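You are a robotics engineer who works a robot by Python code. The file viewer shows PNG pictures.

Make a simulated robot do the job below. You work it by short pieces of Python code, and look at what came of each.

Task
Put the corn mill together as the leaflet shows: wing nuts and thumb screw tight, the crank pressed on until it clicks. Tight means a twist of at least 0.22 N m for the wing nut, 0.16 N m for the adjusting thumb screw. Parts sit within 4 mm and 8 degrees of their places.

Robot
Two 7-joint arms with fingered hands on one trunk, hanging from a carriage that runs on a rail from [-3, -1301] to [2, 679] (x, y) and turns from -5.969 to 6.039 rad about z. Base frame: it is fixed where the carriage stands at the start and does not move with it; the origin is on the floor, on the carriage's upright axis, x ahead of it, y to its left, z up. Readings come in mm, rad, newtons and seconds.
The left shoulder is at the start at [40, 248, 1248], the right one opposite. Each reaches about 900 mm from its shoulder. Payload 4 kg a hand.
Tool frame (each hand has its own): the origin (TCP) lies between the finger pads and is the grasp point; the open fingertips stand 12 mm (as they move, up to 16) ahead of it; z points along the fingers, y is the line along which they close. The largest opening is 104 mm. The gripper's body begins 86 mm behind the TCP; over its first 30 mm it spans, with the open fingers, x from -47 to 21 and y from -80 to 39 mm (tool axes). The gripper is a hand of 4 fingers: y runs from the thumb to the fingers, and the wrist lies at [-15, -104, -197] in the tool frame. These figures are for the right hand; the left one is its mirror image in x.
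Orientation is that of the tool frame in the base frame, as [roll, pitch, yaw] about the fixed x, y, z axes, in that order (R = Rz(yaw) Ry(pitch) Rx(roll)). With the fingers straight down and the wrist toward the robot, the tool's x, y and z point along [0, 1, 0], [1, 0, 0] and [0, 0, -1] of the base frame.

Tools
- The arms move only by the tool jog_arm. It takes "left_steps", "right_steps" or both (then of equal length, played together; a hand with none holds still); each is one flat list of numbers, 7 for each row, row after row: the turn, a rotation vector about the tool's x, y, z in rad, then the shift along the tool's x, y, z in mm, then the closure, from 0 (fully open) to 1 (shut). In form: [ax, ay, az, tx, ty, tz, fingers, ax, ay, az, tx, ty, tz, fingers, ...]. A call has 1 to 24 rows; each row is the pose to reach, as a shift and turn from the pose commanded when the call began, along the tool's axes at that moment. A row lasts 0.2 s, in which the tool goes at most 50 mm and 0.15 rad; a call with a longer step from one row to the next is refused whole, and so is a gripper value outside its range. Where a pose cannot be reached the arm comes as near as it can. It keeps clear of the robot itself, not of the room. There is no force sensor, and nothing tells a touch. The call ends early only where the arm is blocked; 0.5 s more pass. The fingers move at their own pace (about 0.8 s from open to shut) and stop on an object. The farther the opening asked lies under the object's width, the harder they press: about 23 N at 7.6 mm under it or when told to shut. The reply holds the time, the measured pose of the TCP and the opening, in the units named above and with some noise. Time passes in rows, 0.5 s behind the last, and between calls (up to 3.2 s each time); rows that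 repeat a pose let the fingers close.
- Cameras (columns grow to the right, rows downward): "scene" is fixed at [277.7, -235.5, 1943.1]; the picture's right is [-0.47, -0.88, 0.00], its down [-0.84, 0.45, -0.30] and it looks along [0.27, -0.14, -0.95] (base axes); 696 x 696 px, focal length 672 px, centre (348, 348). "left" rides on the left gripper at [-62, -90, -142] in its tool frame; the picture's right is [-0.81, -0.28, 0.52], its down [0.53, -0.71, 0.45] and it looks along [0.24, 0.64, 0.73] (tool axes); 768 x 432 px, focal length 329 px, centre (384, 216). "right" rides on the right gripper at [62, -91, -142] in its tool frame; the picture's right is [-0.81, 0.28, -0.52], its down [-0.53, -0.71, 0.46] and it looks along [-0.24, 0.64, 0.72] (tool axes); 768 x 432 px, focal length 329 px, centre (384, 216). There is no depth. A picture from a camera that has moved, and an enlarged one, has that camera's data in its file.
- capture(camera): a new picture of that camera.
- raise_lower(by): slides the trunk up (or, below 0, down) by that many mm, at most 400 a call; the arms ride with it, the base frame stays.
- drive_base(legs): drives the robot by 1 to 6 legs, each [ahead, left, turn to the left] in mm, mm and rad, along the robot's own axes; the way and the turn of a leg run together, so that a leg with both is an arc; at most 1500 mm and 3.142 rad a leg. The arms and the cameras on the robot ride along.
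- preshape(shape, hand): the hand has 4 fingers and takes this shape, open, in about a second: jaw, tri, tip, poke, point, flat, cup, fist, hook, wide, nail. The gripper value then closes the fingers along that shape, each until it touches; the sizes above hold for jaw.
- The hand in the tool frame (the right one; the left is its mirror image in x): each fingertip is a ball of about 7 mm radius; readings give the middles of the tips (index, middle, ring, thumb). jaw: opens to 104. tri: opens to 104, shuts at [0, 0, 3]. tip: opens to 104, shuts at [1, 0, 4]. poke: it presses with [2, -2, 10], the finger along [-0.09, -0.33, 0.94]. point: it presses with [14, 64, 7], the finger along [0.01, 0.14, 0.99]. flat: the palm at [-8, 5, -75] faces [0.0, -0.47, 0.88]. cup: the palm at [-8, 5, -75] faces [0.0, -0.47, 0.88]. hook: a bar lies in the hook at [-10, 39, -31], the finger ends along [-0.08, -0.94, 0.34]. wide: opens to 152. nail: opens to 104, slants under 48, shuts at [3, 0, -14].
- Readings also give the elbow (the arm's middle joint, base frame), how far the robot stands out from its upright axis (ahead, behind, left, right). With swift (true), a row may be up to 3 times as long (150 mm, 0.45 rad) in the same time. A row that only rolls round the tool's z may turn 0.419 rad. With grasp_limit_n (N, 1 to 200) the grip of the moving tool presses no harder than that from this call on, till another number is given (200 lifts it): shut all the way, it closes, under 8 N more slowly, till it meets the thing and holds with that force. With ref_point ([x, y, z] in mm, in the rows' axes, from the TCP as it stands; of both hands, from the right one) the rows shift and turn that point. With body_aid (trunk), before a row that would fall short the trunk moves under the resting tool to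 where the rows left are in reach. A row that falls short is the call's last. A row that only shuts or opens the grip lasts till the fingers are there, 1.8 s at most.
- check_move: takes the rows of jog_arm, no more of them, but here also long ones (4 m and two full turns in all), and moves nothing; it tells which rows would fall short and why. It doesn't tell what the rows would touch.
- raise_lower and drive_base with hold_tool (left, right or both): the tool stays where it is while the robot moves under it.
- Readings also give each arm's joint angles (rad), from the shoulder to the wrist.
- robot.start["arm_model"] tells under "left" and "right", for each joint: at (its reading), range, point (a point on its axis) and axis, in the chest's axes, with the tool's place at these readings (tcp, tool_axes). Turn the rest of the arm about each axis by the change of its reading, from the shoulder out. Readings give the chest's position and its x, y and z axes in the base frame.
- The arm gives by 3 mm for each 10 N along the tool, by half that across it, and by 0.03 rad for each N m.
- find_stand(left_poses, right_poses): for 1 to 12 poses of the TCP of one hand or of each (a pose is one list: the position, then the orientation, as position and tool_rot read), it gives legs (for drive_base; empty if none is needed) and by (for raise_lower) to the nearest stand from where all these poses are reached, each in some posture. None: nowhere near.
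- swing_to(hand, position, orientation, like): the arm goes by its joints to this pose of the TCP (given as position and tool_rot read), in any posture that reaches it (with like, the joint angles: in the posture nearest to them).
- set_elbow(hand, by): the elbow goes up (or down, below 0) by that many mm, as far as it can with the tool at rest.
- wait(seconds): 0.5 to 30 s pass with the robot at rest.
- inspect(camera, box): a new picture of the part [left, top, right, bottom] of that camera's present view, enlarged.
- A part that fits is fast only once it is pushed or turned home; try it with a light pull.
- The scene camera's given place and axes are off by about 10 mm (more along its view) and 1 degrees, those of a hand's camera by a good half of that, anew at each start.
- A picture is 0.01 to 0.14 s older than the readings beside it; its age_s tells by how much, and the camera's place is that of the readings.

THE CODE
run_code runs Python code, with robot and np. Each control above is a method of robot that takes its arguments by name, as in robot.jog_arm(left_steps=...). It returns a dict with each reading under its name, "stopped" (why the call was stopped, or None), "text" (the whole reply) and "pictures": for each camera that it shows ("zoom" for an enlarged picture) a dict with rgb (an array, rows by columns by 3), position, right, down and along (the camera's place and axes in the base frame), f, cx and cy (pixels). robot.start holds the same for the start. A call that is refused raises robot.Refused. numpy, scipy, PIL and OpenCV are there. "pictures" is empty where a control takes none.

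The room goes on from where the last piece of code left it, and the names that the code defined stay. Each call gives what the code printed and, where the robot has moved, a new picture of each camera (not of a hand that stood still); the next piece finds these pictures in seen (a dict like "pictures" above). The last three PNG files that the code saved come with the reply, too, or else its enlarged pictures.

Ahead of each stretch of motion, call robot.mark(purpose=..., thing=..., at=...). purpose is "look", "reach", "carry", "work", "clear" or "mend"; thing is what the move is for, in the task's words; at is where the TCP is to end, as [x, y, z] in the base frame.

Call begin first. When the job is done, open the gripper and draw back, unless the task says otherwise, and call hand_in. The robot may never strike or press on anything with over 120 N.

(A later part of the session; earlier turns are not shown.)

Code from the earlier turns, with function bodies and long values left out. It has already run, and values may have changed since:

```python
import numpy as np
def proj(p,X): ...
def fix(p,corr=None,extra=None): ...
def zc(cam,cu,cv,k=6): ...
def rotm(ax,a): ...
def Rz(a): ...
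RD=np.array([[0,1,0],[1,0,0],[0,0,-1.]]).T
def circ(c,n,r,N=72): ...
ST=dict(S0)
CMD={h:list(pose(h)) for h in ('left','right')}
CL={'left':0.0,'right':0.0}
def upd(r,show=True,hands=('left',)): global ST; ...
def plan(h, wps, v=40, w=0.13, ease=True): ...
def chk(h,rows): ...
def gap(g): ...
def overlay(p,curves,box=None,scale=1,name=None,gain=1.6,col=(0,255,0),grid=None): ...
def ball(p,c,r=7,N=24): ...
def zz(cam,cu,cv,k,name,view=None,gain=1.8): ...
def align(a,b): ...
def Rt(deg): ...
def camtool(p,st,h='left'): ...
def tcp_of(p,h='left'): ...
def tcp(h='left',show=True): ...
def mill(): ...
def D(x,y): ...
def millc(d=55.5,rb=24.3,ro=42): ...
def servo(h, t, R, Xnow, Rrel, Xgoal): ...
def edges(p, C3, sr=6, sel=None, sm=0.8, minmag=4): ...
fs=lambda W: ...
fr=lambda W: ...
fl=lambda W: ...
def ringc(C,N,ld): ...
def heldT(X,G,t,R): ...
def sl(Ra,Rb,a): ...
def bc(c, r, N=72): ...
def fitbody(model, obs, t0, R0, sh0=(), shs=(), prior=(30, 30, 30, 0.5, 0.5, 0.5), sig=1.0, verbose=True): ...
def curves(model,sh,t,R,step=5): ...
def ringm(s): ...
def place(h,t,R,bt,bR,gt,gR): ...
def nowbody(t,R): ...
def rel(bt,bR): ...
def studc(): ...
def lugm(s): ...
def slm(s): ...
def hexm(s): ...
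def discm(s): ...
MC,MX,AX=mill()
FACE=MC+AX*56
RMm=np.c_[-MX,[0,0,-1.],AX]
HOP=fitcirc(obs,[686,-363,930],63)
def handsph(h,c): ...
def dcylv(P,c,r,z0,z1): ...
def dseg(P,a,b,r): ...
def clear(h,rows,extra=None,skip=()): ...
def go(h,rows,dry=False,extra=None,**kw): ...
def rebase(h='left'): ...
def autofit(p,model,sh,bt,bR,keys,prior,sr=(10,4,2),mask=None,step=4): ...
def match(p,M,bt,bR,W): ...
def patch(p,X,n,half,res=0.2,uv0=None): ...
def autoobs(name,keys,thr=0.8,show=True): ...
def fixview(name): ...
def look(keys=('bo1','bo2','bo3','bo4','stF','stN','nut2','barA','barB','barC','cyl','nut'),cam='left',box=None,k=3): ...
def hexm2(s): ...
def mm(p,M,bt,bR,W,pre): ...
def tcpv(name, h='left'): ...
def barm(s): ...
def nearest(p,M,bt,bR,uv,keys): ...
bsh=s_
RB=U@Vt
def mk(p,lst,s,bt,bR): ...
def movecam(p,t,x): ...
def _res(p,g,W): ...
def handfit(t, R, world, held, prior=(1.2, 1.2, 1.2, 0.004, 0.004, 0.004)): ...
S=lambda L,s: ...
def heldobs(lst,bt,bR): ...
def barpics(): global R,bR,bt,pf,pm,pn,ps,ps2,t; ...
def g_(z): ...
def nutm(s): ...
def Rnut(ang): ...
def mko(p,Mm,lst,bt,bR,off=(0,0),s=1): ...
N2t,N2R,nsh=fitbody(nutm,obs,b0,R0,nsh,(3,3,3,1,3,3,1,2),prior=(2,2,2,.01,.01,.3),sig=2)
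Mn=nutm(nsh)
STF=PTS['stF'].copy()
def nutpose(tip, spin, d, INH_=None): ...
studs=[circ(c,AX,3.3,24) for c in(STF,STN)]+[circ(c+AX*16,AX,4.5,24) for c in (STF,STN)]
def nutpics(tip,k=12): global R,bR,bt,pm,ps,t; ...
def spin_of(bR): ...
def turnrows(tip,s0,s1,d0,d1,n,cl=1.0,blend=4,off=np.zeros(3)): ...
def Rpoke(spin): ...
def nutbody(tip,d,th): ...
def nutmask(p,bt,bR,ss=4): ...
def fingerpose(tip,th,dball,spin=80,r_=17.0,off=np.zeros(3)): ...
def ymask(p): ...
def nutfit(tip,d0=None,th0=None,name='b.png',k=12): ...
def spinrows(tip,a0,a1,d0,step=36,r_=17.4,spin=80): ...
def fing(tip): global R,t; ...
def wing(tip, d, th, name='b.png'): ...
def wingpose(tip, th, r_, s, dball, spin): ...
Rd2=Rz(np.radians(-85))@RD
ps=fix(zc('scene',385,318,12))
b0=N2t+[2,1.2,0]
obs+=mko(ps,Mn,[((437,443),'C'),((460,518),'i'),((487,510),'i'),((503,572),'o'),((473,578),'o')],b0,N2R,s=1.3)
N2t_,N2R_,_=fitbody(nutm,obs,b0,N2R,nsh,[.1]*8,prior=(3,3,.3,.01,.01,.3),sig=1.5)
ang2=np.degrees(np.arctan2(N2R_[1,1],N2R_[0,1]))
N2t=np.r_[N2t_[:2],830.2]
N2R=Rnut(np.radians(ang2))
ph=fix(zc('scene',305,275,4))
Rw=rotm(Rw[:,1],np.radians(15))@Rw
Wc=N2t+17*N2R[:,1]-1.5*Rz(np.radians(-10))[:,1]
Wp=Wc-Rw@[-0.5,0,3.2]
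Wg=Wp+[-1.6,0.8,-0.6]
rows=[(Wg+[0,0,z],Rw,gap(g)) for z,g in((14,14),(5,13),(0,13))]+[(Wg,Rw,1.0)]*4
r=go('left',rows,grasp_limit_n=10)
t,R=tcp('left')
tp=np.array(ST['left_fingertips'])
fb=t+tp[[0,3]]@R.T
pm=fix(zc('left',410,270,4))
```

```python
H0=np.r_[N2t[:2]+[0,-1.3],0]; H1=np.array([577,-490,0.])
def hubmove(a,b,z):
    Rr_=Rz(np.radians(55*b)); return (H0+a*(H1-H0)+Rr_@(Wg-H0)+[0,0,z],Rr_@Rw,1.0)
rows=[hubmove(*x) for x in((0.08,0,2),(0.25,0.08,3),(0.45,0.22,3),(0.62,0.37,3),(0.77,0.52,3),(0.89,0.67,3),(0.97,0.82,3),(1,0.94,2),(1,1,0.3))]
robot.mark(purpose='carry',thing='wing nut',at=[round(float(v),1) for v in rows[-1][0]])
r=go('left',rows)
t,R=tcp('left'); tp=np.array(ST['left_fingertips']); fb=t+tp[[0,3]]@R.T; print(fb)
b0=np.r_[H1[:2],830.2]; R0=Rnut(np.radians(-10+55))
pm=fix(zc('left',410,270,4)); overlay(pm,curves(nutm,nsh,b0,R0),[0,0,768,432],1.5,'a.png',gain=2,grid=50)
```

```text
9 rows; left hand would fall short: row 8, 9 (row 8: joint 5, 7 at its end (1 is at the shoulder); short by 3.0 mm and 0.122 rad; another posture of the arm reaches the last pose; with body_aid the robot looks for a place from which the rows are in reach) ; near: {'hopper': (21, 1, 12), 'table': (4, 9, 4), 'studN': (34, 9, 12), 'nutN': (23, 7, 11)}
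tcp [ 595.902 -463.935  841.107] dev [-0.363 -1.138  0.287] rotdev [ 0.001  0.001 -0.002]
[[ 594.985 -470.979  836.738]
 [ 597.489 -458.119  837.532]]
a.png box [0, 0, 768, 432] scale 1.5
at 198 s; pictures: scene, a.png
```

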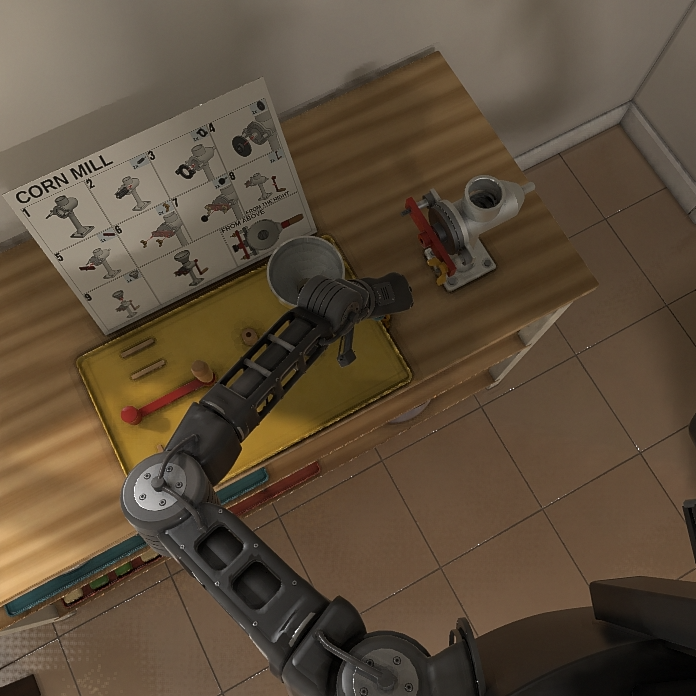

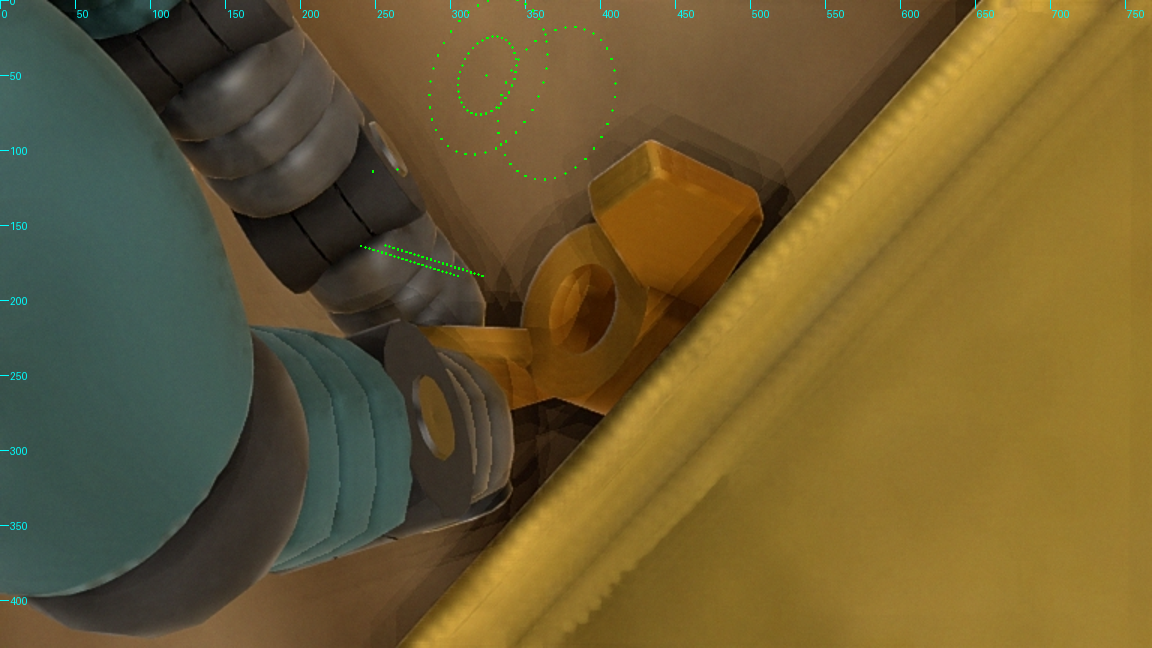

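```python
INH0=(np.array([2.9,2.0,2.7]),np.eye(3))
def seqtest(yawd,via,s0):
    Rp=Rz(np.radians(-100+yawd))@RD; Gp=np.array([577,-490,832.])
    p_,R_=nutpose(STF,s0,-8,INH0)
    seq=[(Gp+[0,0,10],Rp,1.),(Gp+[0,15,40],Rp,1.)]
    if via is None:
        seq+=[(Gp+[0,25,60]+(p_-AX*30-Gp-[0,25,60])*a,sl(Rp,R_,a),1.) for a in np.linspace(0,1,11)[1:]]
    else:
        pv,Rv=nutpose(STF,via,-30,INH0); pv=pv-MX*50
        seq+=[(Gp+[0,25,60]+(pv-Gp-[0,25,60])*a,sl(Rp,Rv,a),1.) for a in np.linspace(0,1,8)[1:]]
        seq+=[(pv+(p_-pv)*a,sl(Rv,R_,a),1.) for a in np.linspace(0,1,6)[1:]]
    seq+=[nutpose(STF,s,10,INH0)+(1.,) for s in np.linspace(s0,s0+80,5)]
    return seq
for yawd in (0,20):
    for via in (None,100,70,40):
        for s0 in (-15,15):
            print(yawd,via,s0,chk('left',seqtest(yawd,via,s0)).split('\n')[0][:130])
```

```text
0 None -15 left hand would fall short: row 15 (row 15: joint 3, 7 at its end (1 is at the shoulder); short by 2.0 mm and 0.785 rad; another p
0 None 15 left hand would fall short: row 9, 10, 11, 12 (row 9: joint 3, 7 at its end (1 is at the shoulder); short by 11.0 mm and 0.192 rad
0 100 -15 left hand would fall short: row 17 (row 17: joint 3, 7 at its end (1 is at the shoulder); short by 3.0 mm and 0.785 rad; another p
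0 100 15 every row is in reach
0 70 -15 left hand would fall short: row 17 (row 17: joint 3, 7 at its end (1 is at the shoulder); short by 2.0 mm and 0.785 rad; another p
0 70 15 left hand would fall short: row 14, 15, 16 (row 14: joint 7 at its end (1 is at the shoulder); short by 3.0 mm and 0.803 rad; anot
0 40 -15 left hand would fall short: row 17 (row 17: joint 3, 7 at its end (1 is at the shoulder); short by 3.0 mm and 0.785 rad; another p
0 40 15 left hand would fall short: row 12, 13 (row 12: joint 3, 7 at its end (1 is at the shoulder); short by 10.0 mm and 0.07 rad; anoth
20 None -15 left hand would fall short: row 15 (row 15: joint 3, 7 at its end (1 is at the shoulder); short by 2.0 mm and 0.785 rad; another p
20 None 15 left hand would fall short: row 8, 9, 10, 11, 12 (row 8: joint 3, 7 at its end (1 is at the shoulder); short by 11.0 mm and 0.192 
20 100 -15 left hand would fall short: row 17 (row 17: joint 3, 7 at its end (1 is at the shoulder); short by 2.0 mm and 0.785 rad; another p
20 100 15 every row is in reach
20 70 -15 left hand would fall short: row 17 (row 17: joint 3, 7 at its end (1 is at the shoulder); short by 2.0 mm and 0.785 rad; another p
20 70 15 left hand would fall short: row 14, 15, 16 (row 14: joint 7 at its end (1 is at the shoulder); short by 3.0 mm and 0.803 rad; anot
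20 40 -15 left hand would fall short: row 17 (row 17: joint 3, 7 at its end (1 is at the shoulder); short by 2.0 mm and 0.785 rad; another p
20 40 15 left hand would fall short: row 12, 13 (row 12: joint 3, 7 at its end (1 is at the shoulder); short by 10.0 mm and 0.07 rad; anoth
at 198 s; pictures: scene
```

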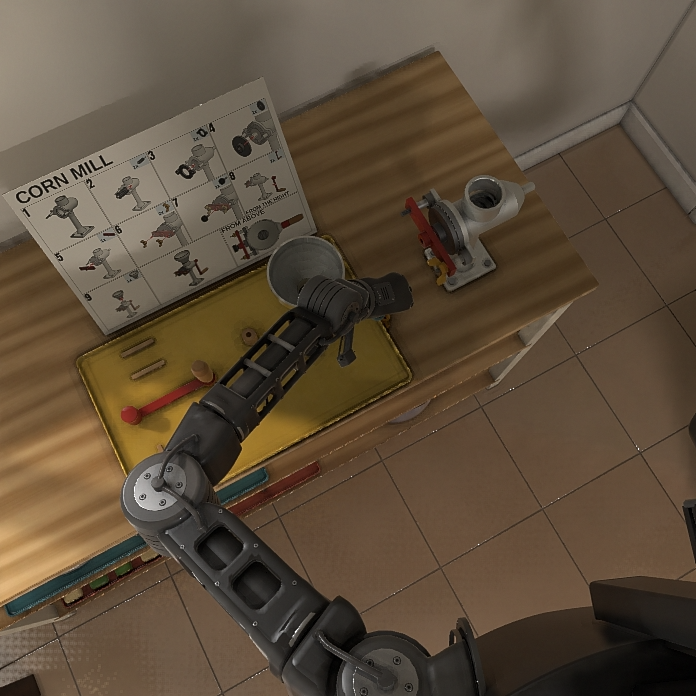

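```python
H1=np.array([574,-488,0.])
def hubmove(a,b,z):
    Rr_=Rz(np.radians(15*b)); return (H0+a*(H1-H0)+Rr_@(Wg-H0)+[0,0,z],Rr_@Rw,1.0)
rows=[hubmove(*x) for x in((0.08,0,2),(0.3,0.2,3),(0.6,0.5,3),(0.88,0.85,2.5),(1,1,1.2),(1,1,0.2))]
robot.mark(purpose='carry',thing='wing nut',at=[round(float(v),1) for v in rows[-1][0]])
r=go('left',rows)
t,R=tcp('left'); tp=np.array(ST['left_fingertips']); fb=t+tp[[0,3]]@R.T; print(fb)
b0=np.r_[H1[:2],830.2]; R0=Rnut(np.radians(-10+15))
pm=fix(zc('left',410,270,4)); overlay(pm,curves(nutm,nsh,b0,R0),[0,0,768,432],1.5,'a.png',gain=2,grid=50)
```

```text
6 rows; every row is in reach ; near: {'hopper': (21, 1, 12), 'table': (4, 6, 4), 'nutN': (24, 5, 11)}
t 199.7 stopped None
left [ 589.9 -489.   841.2] dev [ 1.204 -1.33   0.18 ] rotdev [-0.001 -0.002 -0.004] gap 0.3 
 q [1.087, 0.81, -1.497, 1.656, -2.059, 0.641, 2.911] elbow [413.4, -70.7, 1131.3] 
 tips [[-0.8, 7.1, 4.3], [8.9, -2.5, -59.5], [25.1, -5.0, -64.6], [-0.4, -6.0, 3.6]]
base [1.5, -399.9, -0.397] [-0.9, -400.4, 1243.3]
tcp [ 587.652 -488.227  841.912] dev [-1.044 -0.558  0.892] rotdev [-0.002 -0.005 -0.003]
[[ 588.607 -495.283  837.572]
 [ 587.71  -482.211  838.319]]
a.png box [0, 0, 768, 432] scale 1.5
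at 200 s; pictures: scene, left, a.png
```

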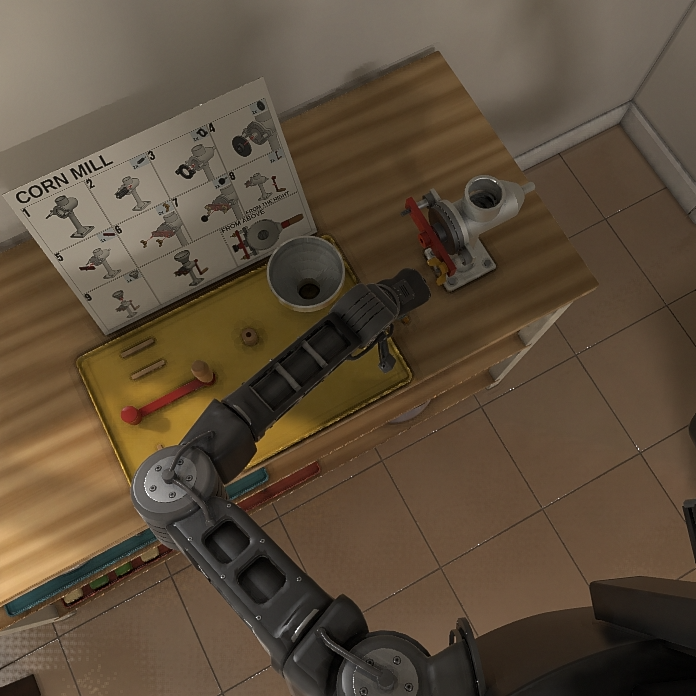

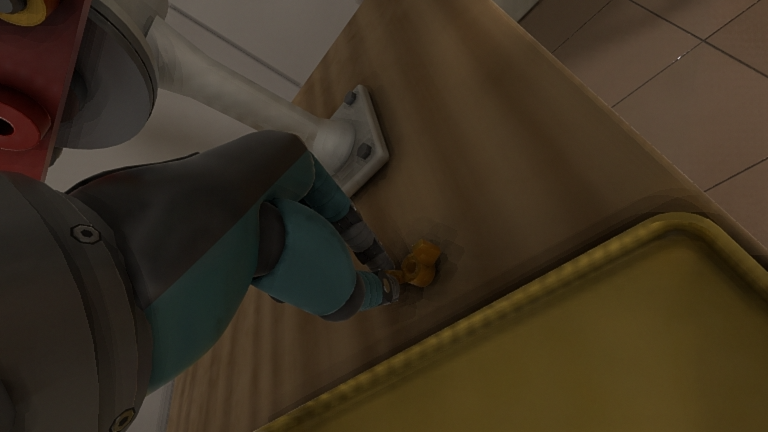

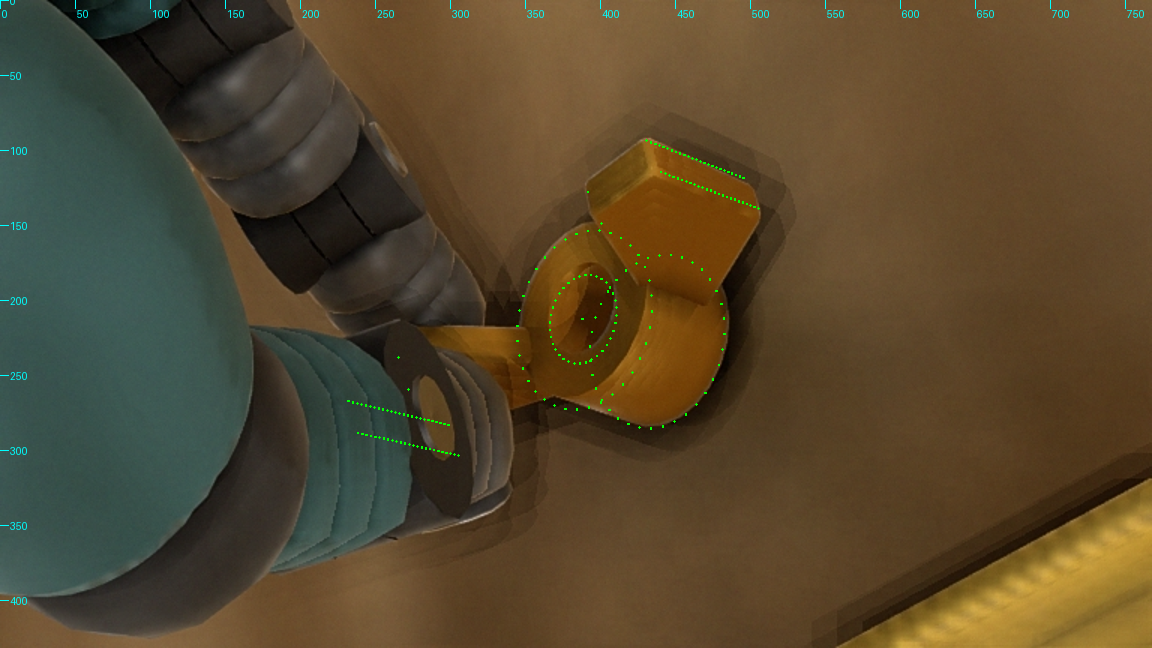

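```python
def nutobs_tip(pm,s=1.5,d=(0,0)):
    A=lambda L:S([(u+d[0],v+d[1]) for u,v in L],s)
    o=[(pm,k,A([uv])) for uv,k in [((587,180),'inl'),((592,215),'inr'),((648,138),'onl'),((657,172),'onr'),((752,184),'wnl'),((760,217),'wnr')]]
    o+=[(pm,'bore',A([(550,318),(560,285),(580,266),(598,263),(615,290),(608,325),(590,348),(570,353),(554,342)])),
        (pm,'top',A([(520,320),(532,272),(560,236),(590,222),(647,300),(632,350),(600,386),(565,396)])),
        (pm,'bot',A([(722,285),(728,330),(715,378),(685,415),(650,428),(620,422)]))]
    return o
bt,bR,_=fitbody(nutm,nutobs_tip(pm),b0,R0,nsh,[.1]*8,prior=(2,2,1,.2,.2,.2),sig=1.5)
overlay(pm,curves(nutm,nsh,bt,bR),[0,0,768,432],1.5,'a.png',gain=2)
INH=(R.T@(bt-t),R.T@bR); print(INH)
def carry2(via,s0,dx=50):
    p0,Rc=CMD['left']; p_,R_=nutpose(STF,s0,-7); pv,Rv=nutpose(STF,via,-45); pv=pv-MX*dx
    return [(p0+[0,4,20],Rc,1.),(p0+[0,20,60],sl(Rc,Rv,0.15),1.),(pv+[-10,10,-35],sl(Rc,Rv,0.75),1.),(pv,Rv,1.),(p_-AX*15,R_,1.),(p_,R_,1.)]
for via,s0 in ((110,110),(110,60),(110,30),(90,30),(70,30),(50,30),(90,15),(110,15)):
    rows=plan('left',carry2(via,s0),v=42,w=0.135); st=[nutpose(STF,s,10)+(1.,) for s in np.linspace(s0,max(s0+20,105),6)]
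    k=np.linspace(0,len(rows)-1,18).round().astype(int)
    print(via,s0,len(rows),chk('left',[rows[i] for i in k]+st).split('\n')[0][:110],clear('left',rows+st,skip=('studF','bar','table')))
```

```text
t [ 572.767 -488.149  831.582] rot vs R0 (deg) [1.138 5.987 6.379] shape [20.629 13.132 11.703  1.794 20.719 -1.728  8.585 10.646] rms 0.62 sd [0.591 0.548 0.852] [0.409 0.616 0.574]
a.png box [0, 0, 768, 432] scale 1.5
(array([-17.021,  -1.353,   6.06 ]), array([[ 0.133,  0.952, -0.275],
       [-0.988,  0.107, -0.108],
       [-0.073,  0.287,  0.955]]))
110 110 17 every row is in reach {'hopper': (-6, 23, 13), 'screw': (21, 23, 14), 'studN': (22, 1, 11), 'nutN': (14, 1, 11)}
110 60 22 every row is in reach {'hopper': (20, 21, 10), 'studN': (22, 1, 11), 'nutN': (14, 1, 11)}
110 30 26 every row is in reach {'hopper': (17, 25, 10), 'studN': (22, 1, 11), 'nutN': (14, 1, 11)}
90 30 25 left hand would fall short: row 10, 11, 12, 13, 14, 15, 16, 17, 18, 19, 20, 21, 22, 23, 24 (row 10: the arm wo {'hopper': (15, 12, 8), 'studN': (22, 1, 11), 'nutN': (14, 1, 11)}
70 30 23 left hand would fall short: row 9, 10, 11, 12, 13, 14, 15, 16, 17, 18, 19, 20, 21, 22, 23, 24 (row 9: the arm  {'hopper': (11, 12, 8), 'studN': (22, 1, 11), 'nutN': (14, 1, 11)}
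50 30 22 left hand would fall short: row 9, 10, 11, 12, 13, 14, 15, 16, 17, 18, 19, 20, 21, 22, 23, 24 (row 9: the arm  {'hopper': (11, 12, 8), 'studN': (22, 1, 11), 'nutN': (13, 1, 11)}
90 15 26 left hand would fall short: row 9, 10, 11, 12, 13, 14, 15, 16, 17, 18, 19, 20, 21, 22, 23, 24 (row 9: the arm  {'hopper': (14, 11, 8), 'studN': (22, 1, 11), 'nutN': (14, 1, 11)}
110 15 28 every row is in reach {'hopper': (20, 27, 10), 'studN': (22, 1, 11), 'nutN': (14, 1, 11)}
at 200 s; pictures: scene, a.png
```

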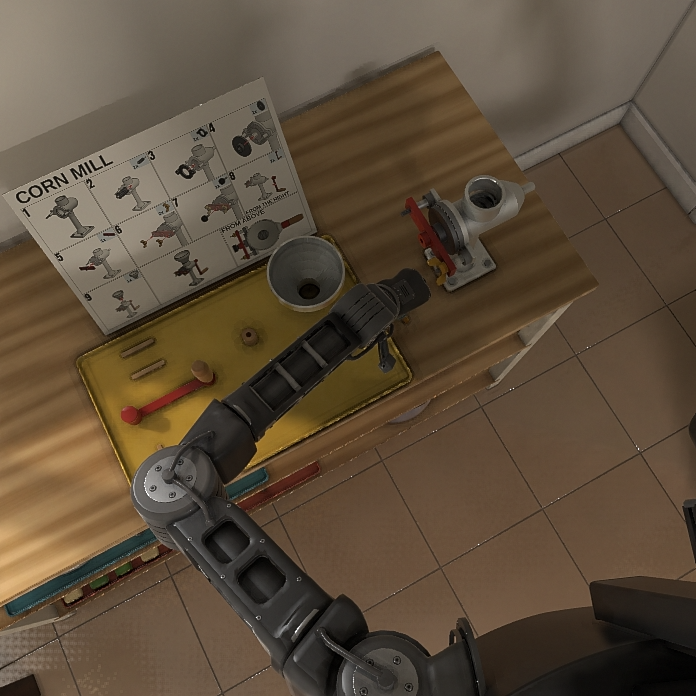

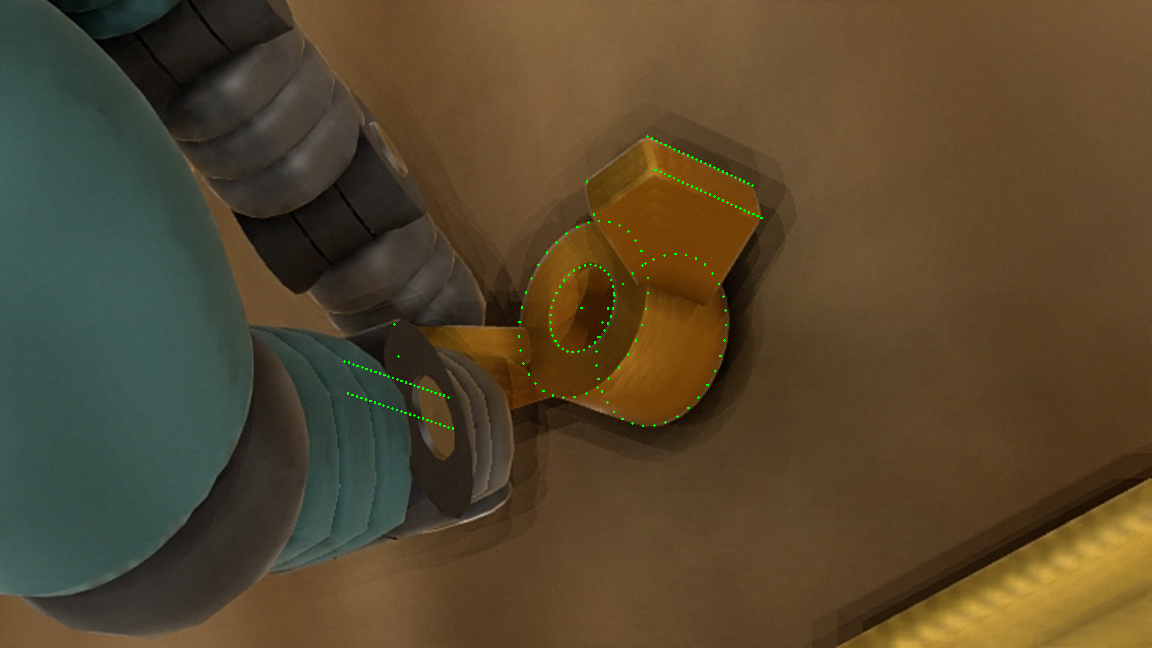

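```python
for via,s0 in ((110,5),(110,-5),(105,0),(110,-15)):
    rows=plan('left',carry2(via,s0),v=42,w=0.135); st=[nutpose(STF,s,10)+(1.,) for s in np.linspace(s0,85,6)]
    k=np.linspace(0,len(rows)-1,18).round().astype(int)
    print(via,s0,len(rows),chk('left',[rows[i] for i in k]+st).split('\n')[0][:150],clear('left',rows+st,skip=('studF','bar','table')))
for th_ in (0,10,20,30,40):
    print(th_,clear('left',[wingpose(STF,th_,17,s,2.5,th_+90)+(0.95,) for s in(-13,3)],skip=('studF','bar','table')))
for sp in (50,60,70,80,90,100):
    print(sp,clear('left',[fingerpose(STF,a,2,sp)+(0.95,) for a in range(0,360,30)],skip=('studF','bar','table')))
```

```text
110 5 29 every row is in reach {'hopper': (21, 28, 9), 'studN': (22, 1, 11), 'nutN': (14, 1, 11)}
110 -5 30 every row is in reach {'hopper': (20, 29, 9), 'studN': (22, 1, 11), 'nutN': (14, 1, 11)}
105 0 29 left hand would fall short: row 9, 10, 11, 12, 13, 14, 15, 16, 17, 18, 19, 20, 21, 22, 23, 24 (row 9: the arm would meet the robot's body; short by 9. {'hopper': (20, 10, 8), 'studN': (22, 1, 11), 'nutN': (14, 1, 11)}
110 -15 32 left hand would fall short: row 17, 18, 19, 20 (row 17: joint 7 at its end (1 is at the shoulder); short by 1.0 mm and 1.169 rad; another posture of t {'hopper': (21, 31, 9), 'studN': (22, 1, 11), 'nutN': (14, 1, 11)}
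0 {'hopper': (20, 2, 12)}
10 {'hopper': (8, 2, 12)}
20 {'hopper': (-7, 2, 13), 'screw': (21, 2, 14)}
30 {'hopper': (-22, 2, 13), 'screw': (3, 2, 14)}
40 {'hopper': (-38, 2, 13), 'screw': (-12, 2, 14)}
50 {'hopper': (12, 4, 11)}
60 {'hopper': (10, 4, 11)}
70 {'hopper': (9, 4, 11)}
80 {'hopper': (9, 4, 11)}
90 {'hopper': (1, 5, 13)}
100 {'hopper': (-12, 5, 13), 'screw': (29, 4, 14)}
at 200 s; pictures: scene
```

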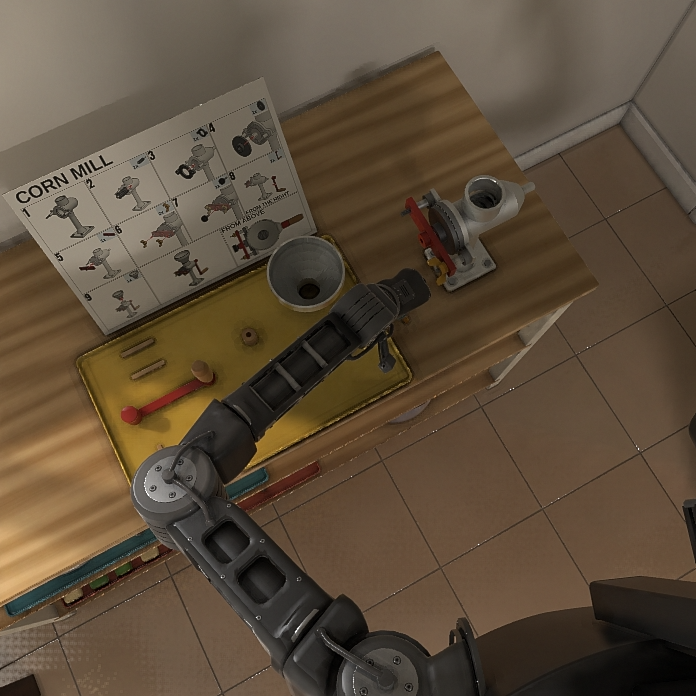

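```python
wps=carry2(118,0,dx=75)
rows=plan('left',wps,v=42,w=0.135); st=[nutpose(STF,s,10)+(1.,) for s in np.linspace(0,85,6)]
k=np.linspace(0,len(rows)-1,18).round().astype(int)
c1=chk('left',[rows[i] for i in k]+st).split('\n')[0]; c2=chk('left',rows[:24]).split('\n')[0]
ext=np.array([[-17,-1,10,12],[-34,-3,-8,8]],float)
cl_=clear('left',rows,ext,skip=('studF','table')); print(len(rows),c1,c2,cl_)
if c1.startswith('every') and c2.startswith('every') and min(v[0] for k_,v in cl_.items() if k_!='bar')>8:
    robot.mark(purpose='carry',thing='wing nut',at=[round(float(v),1) for v in rows[-1][0]])
    r=go('left',rows,grasp_limit_n=18)
    def nutpics(tip,k=12,uv=(415,270)):
        global t,R,bt,bR,pm,ps
        t,R=tcp('left'); bt,bR=nowbody(t,R)
        print('seat vs tip',(bt+bR[:,2]*nsh[7]-tip)@RMm,'tilt',np.degrees(bR[:,2]@RMm)[:2],'spin',spin_of(bR))
        pm=fix(zc('left',410,270,4)); overlay(pm,curves(nutm,nsh,bt,bR)+studs+curves(barm,bsh,FACE-50*AX+[0,0,-1],RB),[0,0,768,432],1.5,'a.png',gain=1.8,grid=50)
        sc=fix(dict(robot.capture(camera='scene')['pictures']['scene'],cam='scene')); u,v=proj(sc,tip-AX*4)[0]
        ps=fix(zc('scene',u,v,k)); overlay(ps,curves(nutm,nsh,bt,bR)+studs,[0,0,696,696],1.4,'b.png',grid=50)
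    nutpics(STF)
```

```text
30 every row is in reach every row is in reach {'hopper': (20, 29, 9), 'studN': (22, 1, 11), 'bar': (11, 30, 17), 'nutN': (14, 1, 11)}
30 rows; every row is in reach ; near: {'hopper': (20, 29, 9), 'table': (27, 1, 4), 'studF': (14, 30, 4), 'studN': (22, 1, 11), 'bar': (26, 30, 4), 'nutN': (14, 1, 11)}
t 206.6 stopped None
left [ 653.2 -500.8 1005.8] dev [-0.06  -1.021  1.262] rotdev [ 0.006 -0.003 -0.001] gap 0.3 
 q [1.138, 0.757, -1.178, 1.222, 2.005, -1.194, 1.93] elbow [424.7, -88.4, 1149.1] 
 tips [[-0.8, 7.1, 4.3], [8.9, -2.5, -59.5], [25.0, -4.1, -64.9], [-0.9, -5.2, 2.7]]
base [1.5, -399.9, -0.397] [-1.5, -400.6, 1247.7]
tcp [ 655.428 -501.957 1005.168] dev [ 2.168 -2.178  0.63 ] rotdev [ 0.006 -0.003 -0.002]
seat vs tip [-2.134 -0.538 -4.799] tilt [0.106 0.351] spin 7.173210246755641
a.png box [0, 0, 768, 432] scale 1.5
b.png box [0, 0, 696, 696] scale 1.4
at 207 s; pictures: scene, left, a.png, b.png
```

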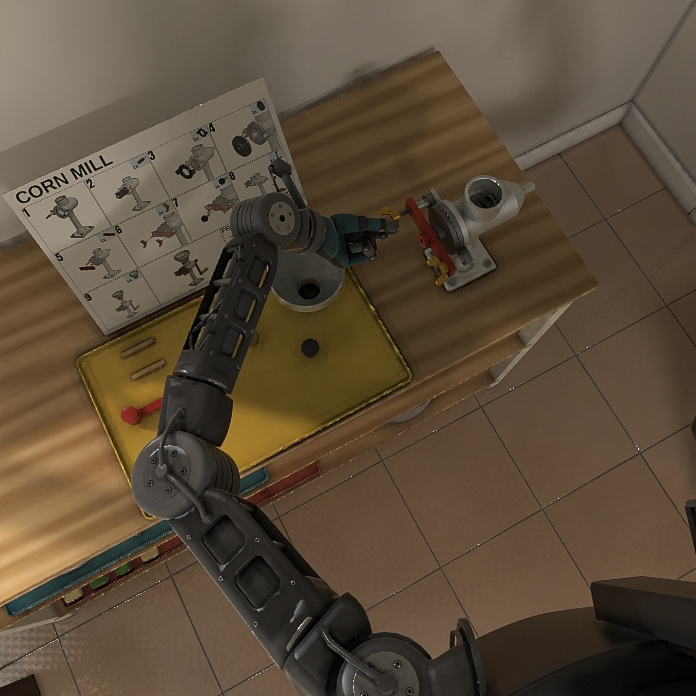

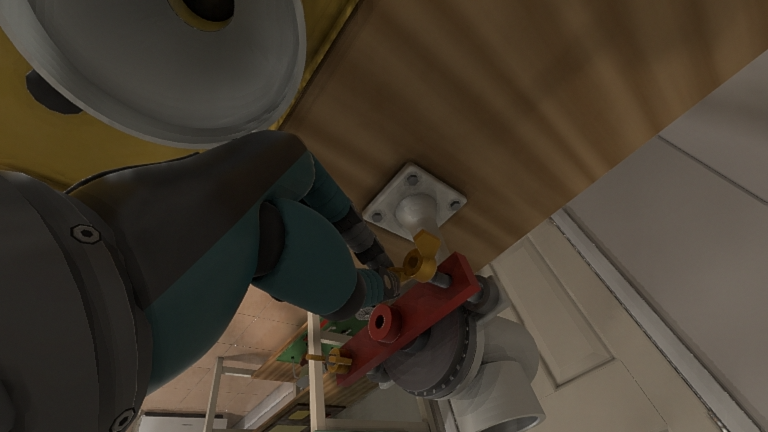

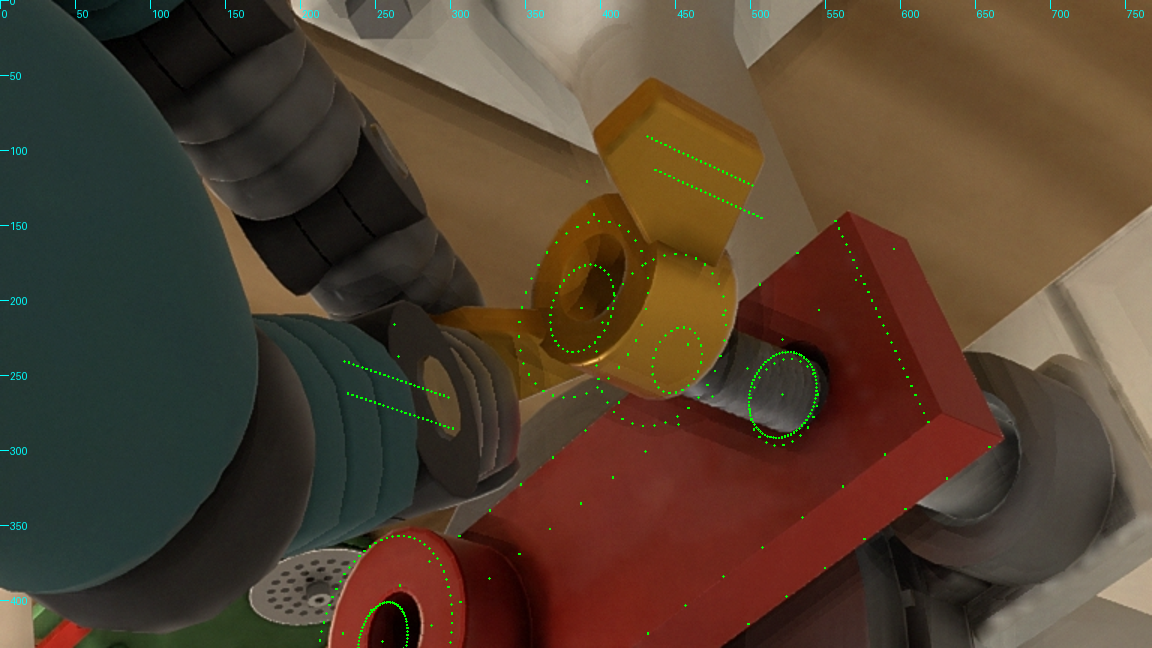

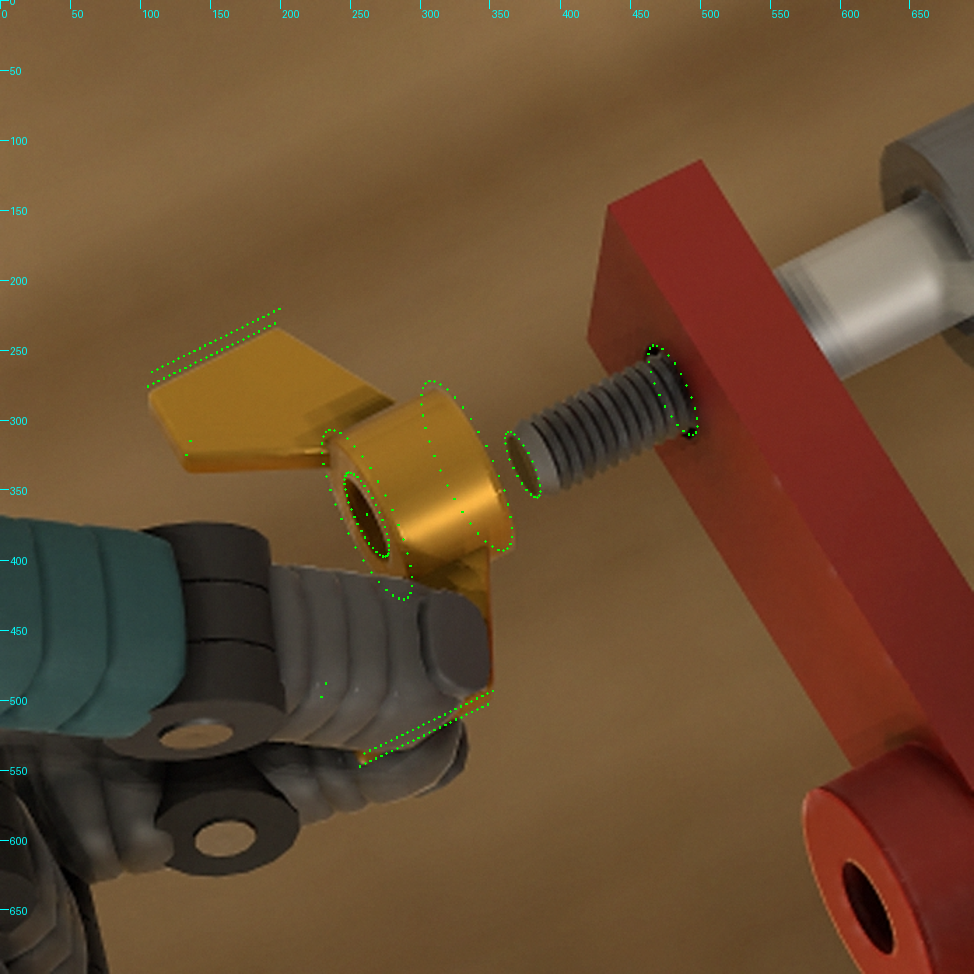

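```python
vn=look(keys=('bo1','bo2','bo3','bo4'),box=[256,144,512,288])
t2,R2=tcpv(vn); print(t2-t)
pm=zz('left',410,270,4,'x.png',view=vn)
A=lambda L:S(L,1.5)
obs=[(pm,k,A([uv])) for uv,k in [((593,133),'inl'),((600,160),'inr'),((652,77),'onl'),((659,104),'onr'),((757,133),'wnl'),((764,160),'wnr')]]
obs+=[(pm,'bore',A([(561,290),(570,258),(590,236),(608,234),(624,260),(618,292),(600,316),(580,320),(565,310)])),
      (pm,'top',A([(531,295),(543,245),(572,208),(605,194),(656,265),(642,315),(612,352),(575,364)])),
      (pm,'bot',A([(732,255),(738,295),(725,345),(695,385),(660,398),(632,393)]))]
B=lambda L:S(L,1.4)
obs+=[(ps,'bore',B([(347,478),(352,505),(368,540),(387,554),(381,522),(364,488)])),(ps,'bot',B([(440,385),(465,412),(495,465),(510,515),(512,540)])),(ps,'top',B([(330,442),(332,485),(350,530)]))]
obs+=[(ps,'onr',B([(148,396)])),(ps,'wnr',B([(276,326)])),(ps,'inl',B([(187,472)]))]
bt2,bR2,_=fitbody(nutm,obs,bt,bR,nsh,[.1]*8,prior=(3,3,3,.2,.2,.3),sig=1.5)
print('seat vs tip',(bt2+bR2[:,2]*nsh[7]-STF)@RMm,'tilt',np.degrees(bR2[:,2]@RMm)[:2],'spin',spin_of(bR2)); print(R2.T@(bt2-t2))
overlay(pm,curves(nutm,nsh,bt2,bR2)+studs+[circ(STF+AX*d_,AX,4,24) for d_ in(8,16)],[200,0,700,432],2,'a.png',gain=1.8);overlay(ps,curves(nutm,nsh,bt2,bR2)+studs,[50,180,450,560],2.5,'b.png',gain=2)
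```

```text
{'bo1': ('l21', 0.86, array([ 2., -1.,  0.])), 'bo4': ('l21', 0.87, array([ 1.9, -1.6,  0. ]))}
l25 view correction [-0.629 -1.992 -0.174] [-1.236  0.522  0.344] rms 0.6
[-1.541  0.782 -0.13 ]
t [ 670.164 -513.067 1002.483] rot vs R0 (deg) [-0.288  2.21  -7.911] shape [20.696 13.148 11.845  1.73  20.791 -1.745  8.553 10.749] rms 1.34 sd [0.077 0.098 0.118] [0.386 0.612 0.563]
seat vs tip [-2.177  2.15  -4.391] tilt [ 0.517 -1.837] spin -0.7325061960587391
[-19.003   1.454   7.048]
a.png box [200, 0, 700, 432] scale 2
b.png box [50, 180, 450, 560] scale 2.5
at 207 s; pictures: x.png, a.png, b.png
```

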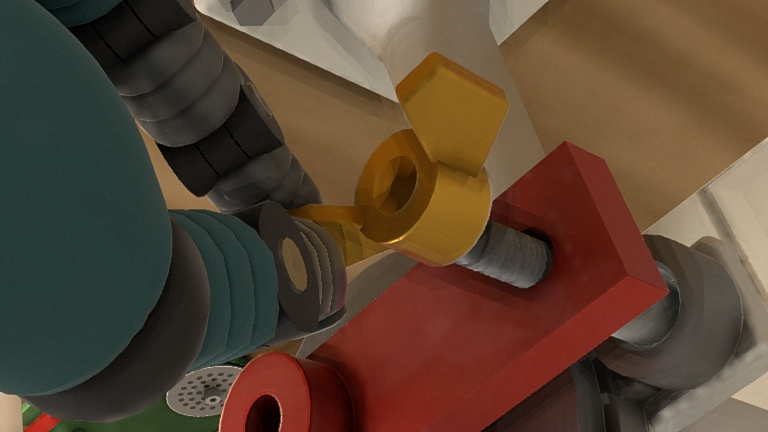

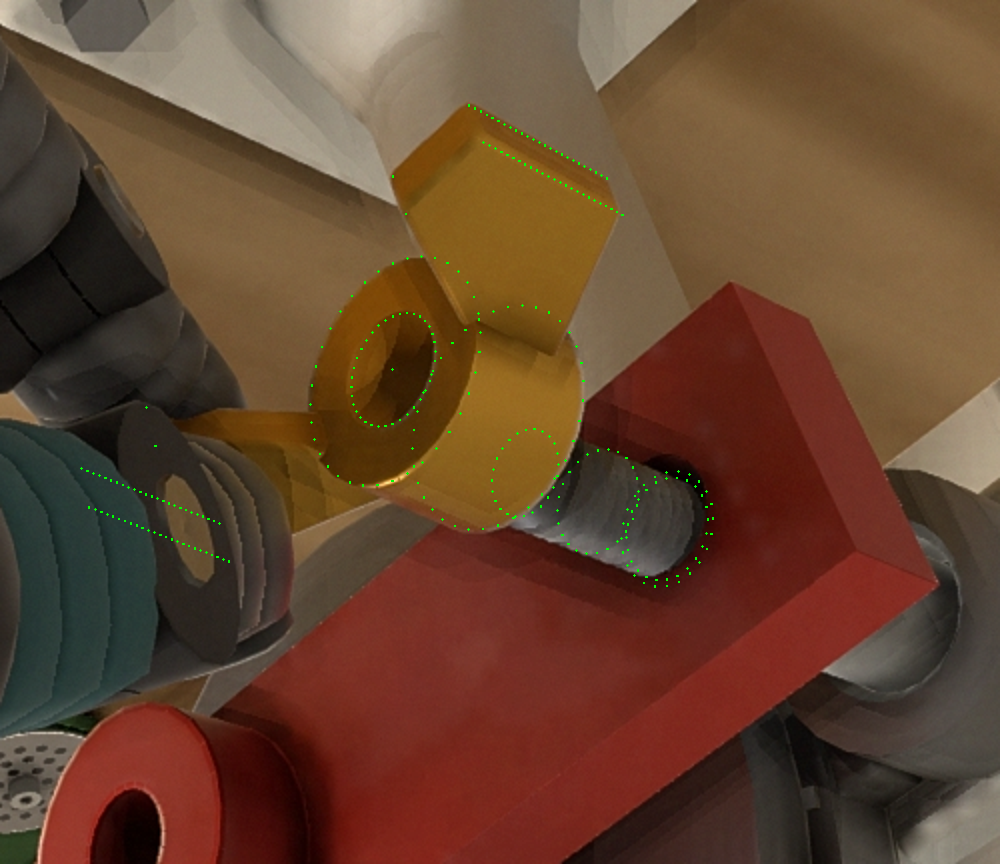

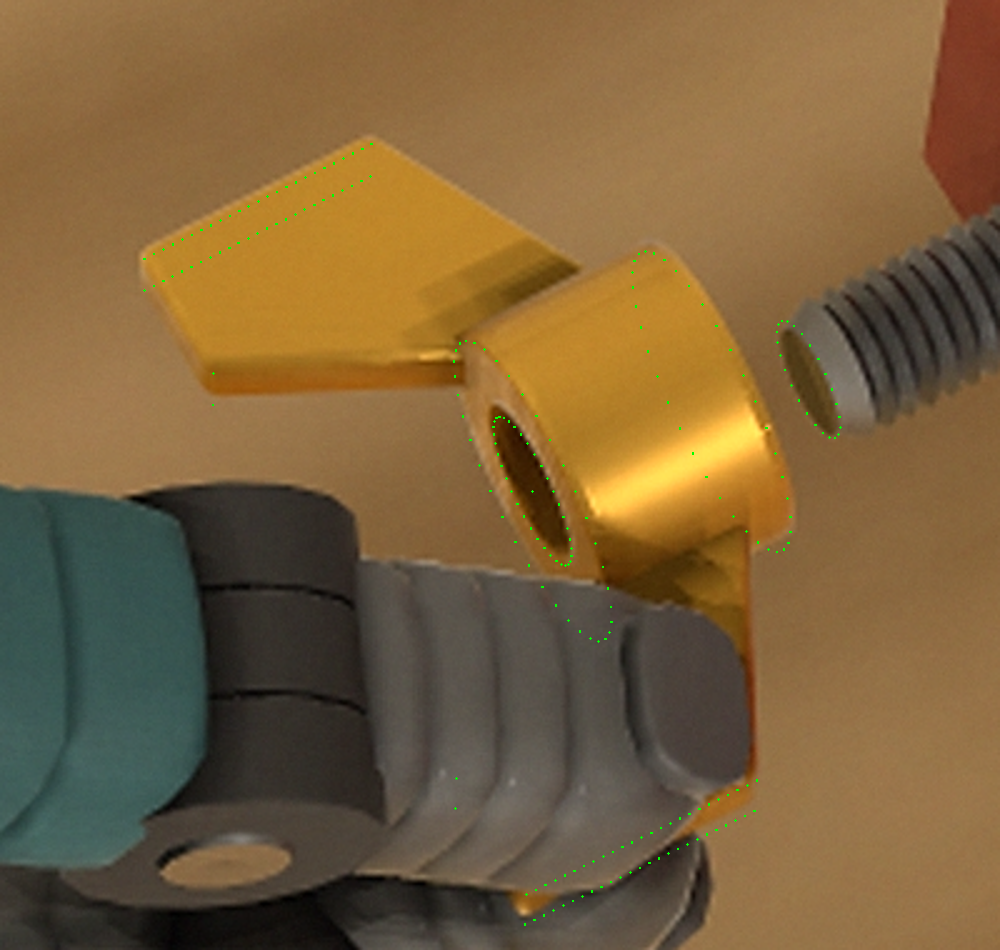

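```python
INH=(R2.T@(bt2-t2),R2.T@bR2)
def nutpose2(tip,wing_,d):
    # tool pose that puts the held nut on the axis with its body y at this wing angle
    bt_,bR_=nutbody(tip,d,wing_); Rt_=bR_@INH[1].T; return bt_-Rt_@INH[0],Rt_
pn_,Rn_=nutpose2(STF,0,-1.0); p0,Rc=CMD['left']
pg=p0+(pn_-t2); Rg=Rn_@R2.T@Rc; print(pg-p0)
robot.mark(purpose='work',thing='wing nut',at=[round(float(v),1) for v in nutpose2(STF,0,11)[0]])
lat=(pg-p0)-((pg-p0)@AX)*AX
r=go('left',[(p0+lat*0.85+AX*((pg-p0)@AX)*a,Rg,1.0) for a in(0.4,1.0)])
nutpics(STF)
```

```text
[-2.425 -3.589  2.653]
2 rows; every row is in reach ; near: {'hopper': (26, 1, 9), 'studF': (11, 2, 4), 'bar': (22, 2, 4)}
t 207.5 stopped None
left [ 652.1 -505.6 1005.9] dev [ 0.903 -2.231 -0.893] rotdev [ 0.003  0.004 -0.004] gap 0.3 
 q [1.155, 0.757, -1.194, 1.243, 1.974, -1.192, 1.976] elbow [426.0, -88.2, 1152.2] 
 tips [[-0.8, 7.1, 4.3], [8.9, -2.5, -59.5], [25.0, -4.1, -64.9], [-0.9, -5.2, 2.7]]
base [1.5, -399.9, -0.397] [-1.4, -401.0, 1247.7]
tcp [ 653.199 -505.706 1007.388] dev [ 2.003 -2.337  0.595] rotdev [ 0.005  0.004 -0.005]
seat vs tip [-1.677  0.345 -0.046] tilt [ 0.125 -0.125] spin -0.31480820652456826
a.png box [0, 0, 768, 432] scale 1.5
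b.png box [0, 0, 696, 696] scale 1.4
at 207 s; pictures: scene, left, a.png, b.png
```

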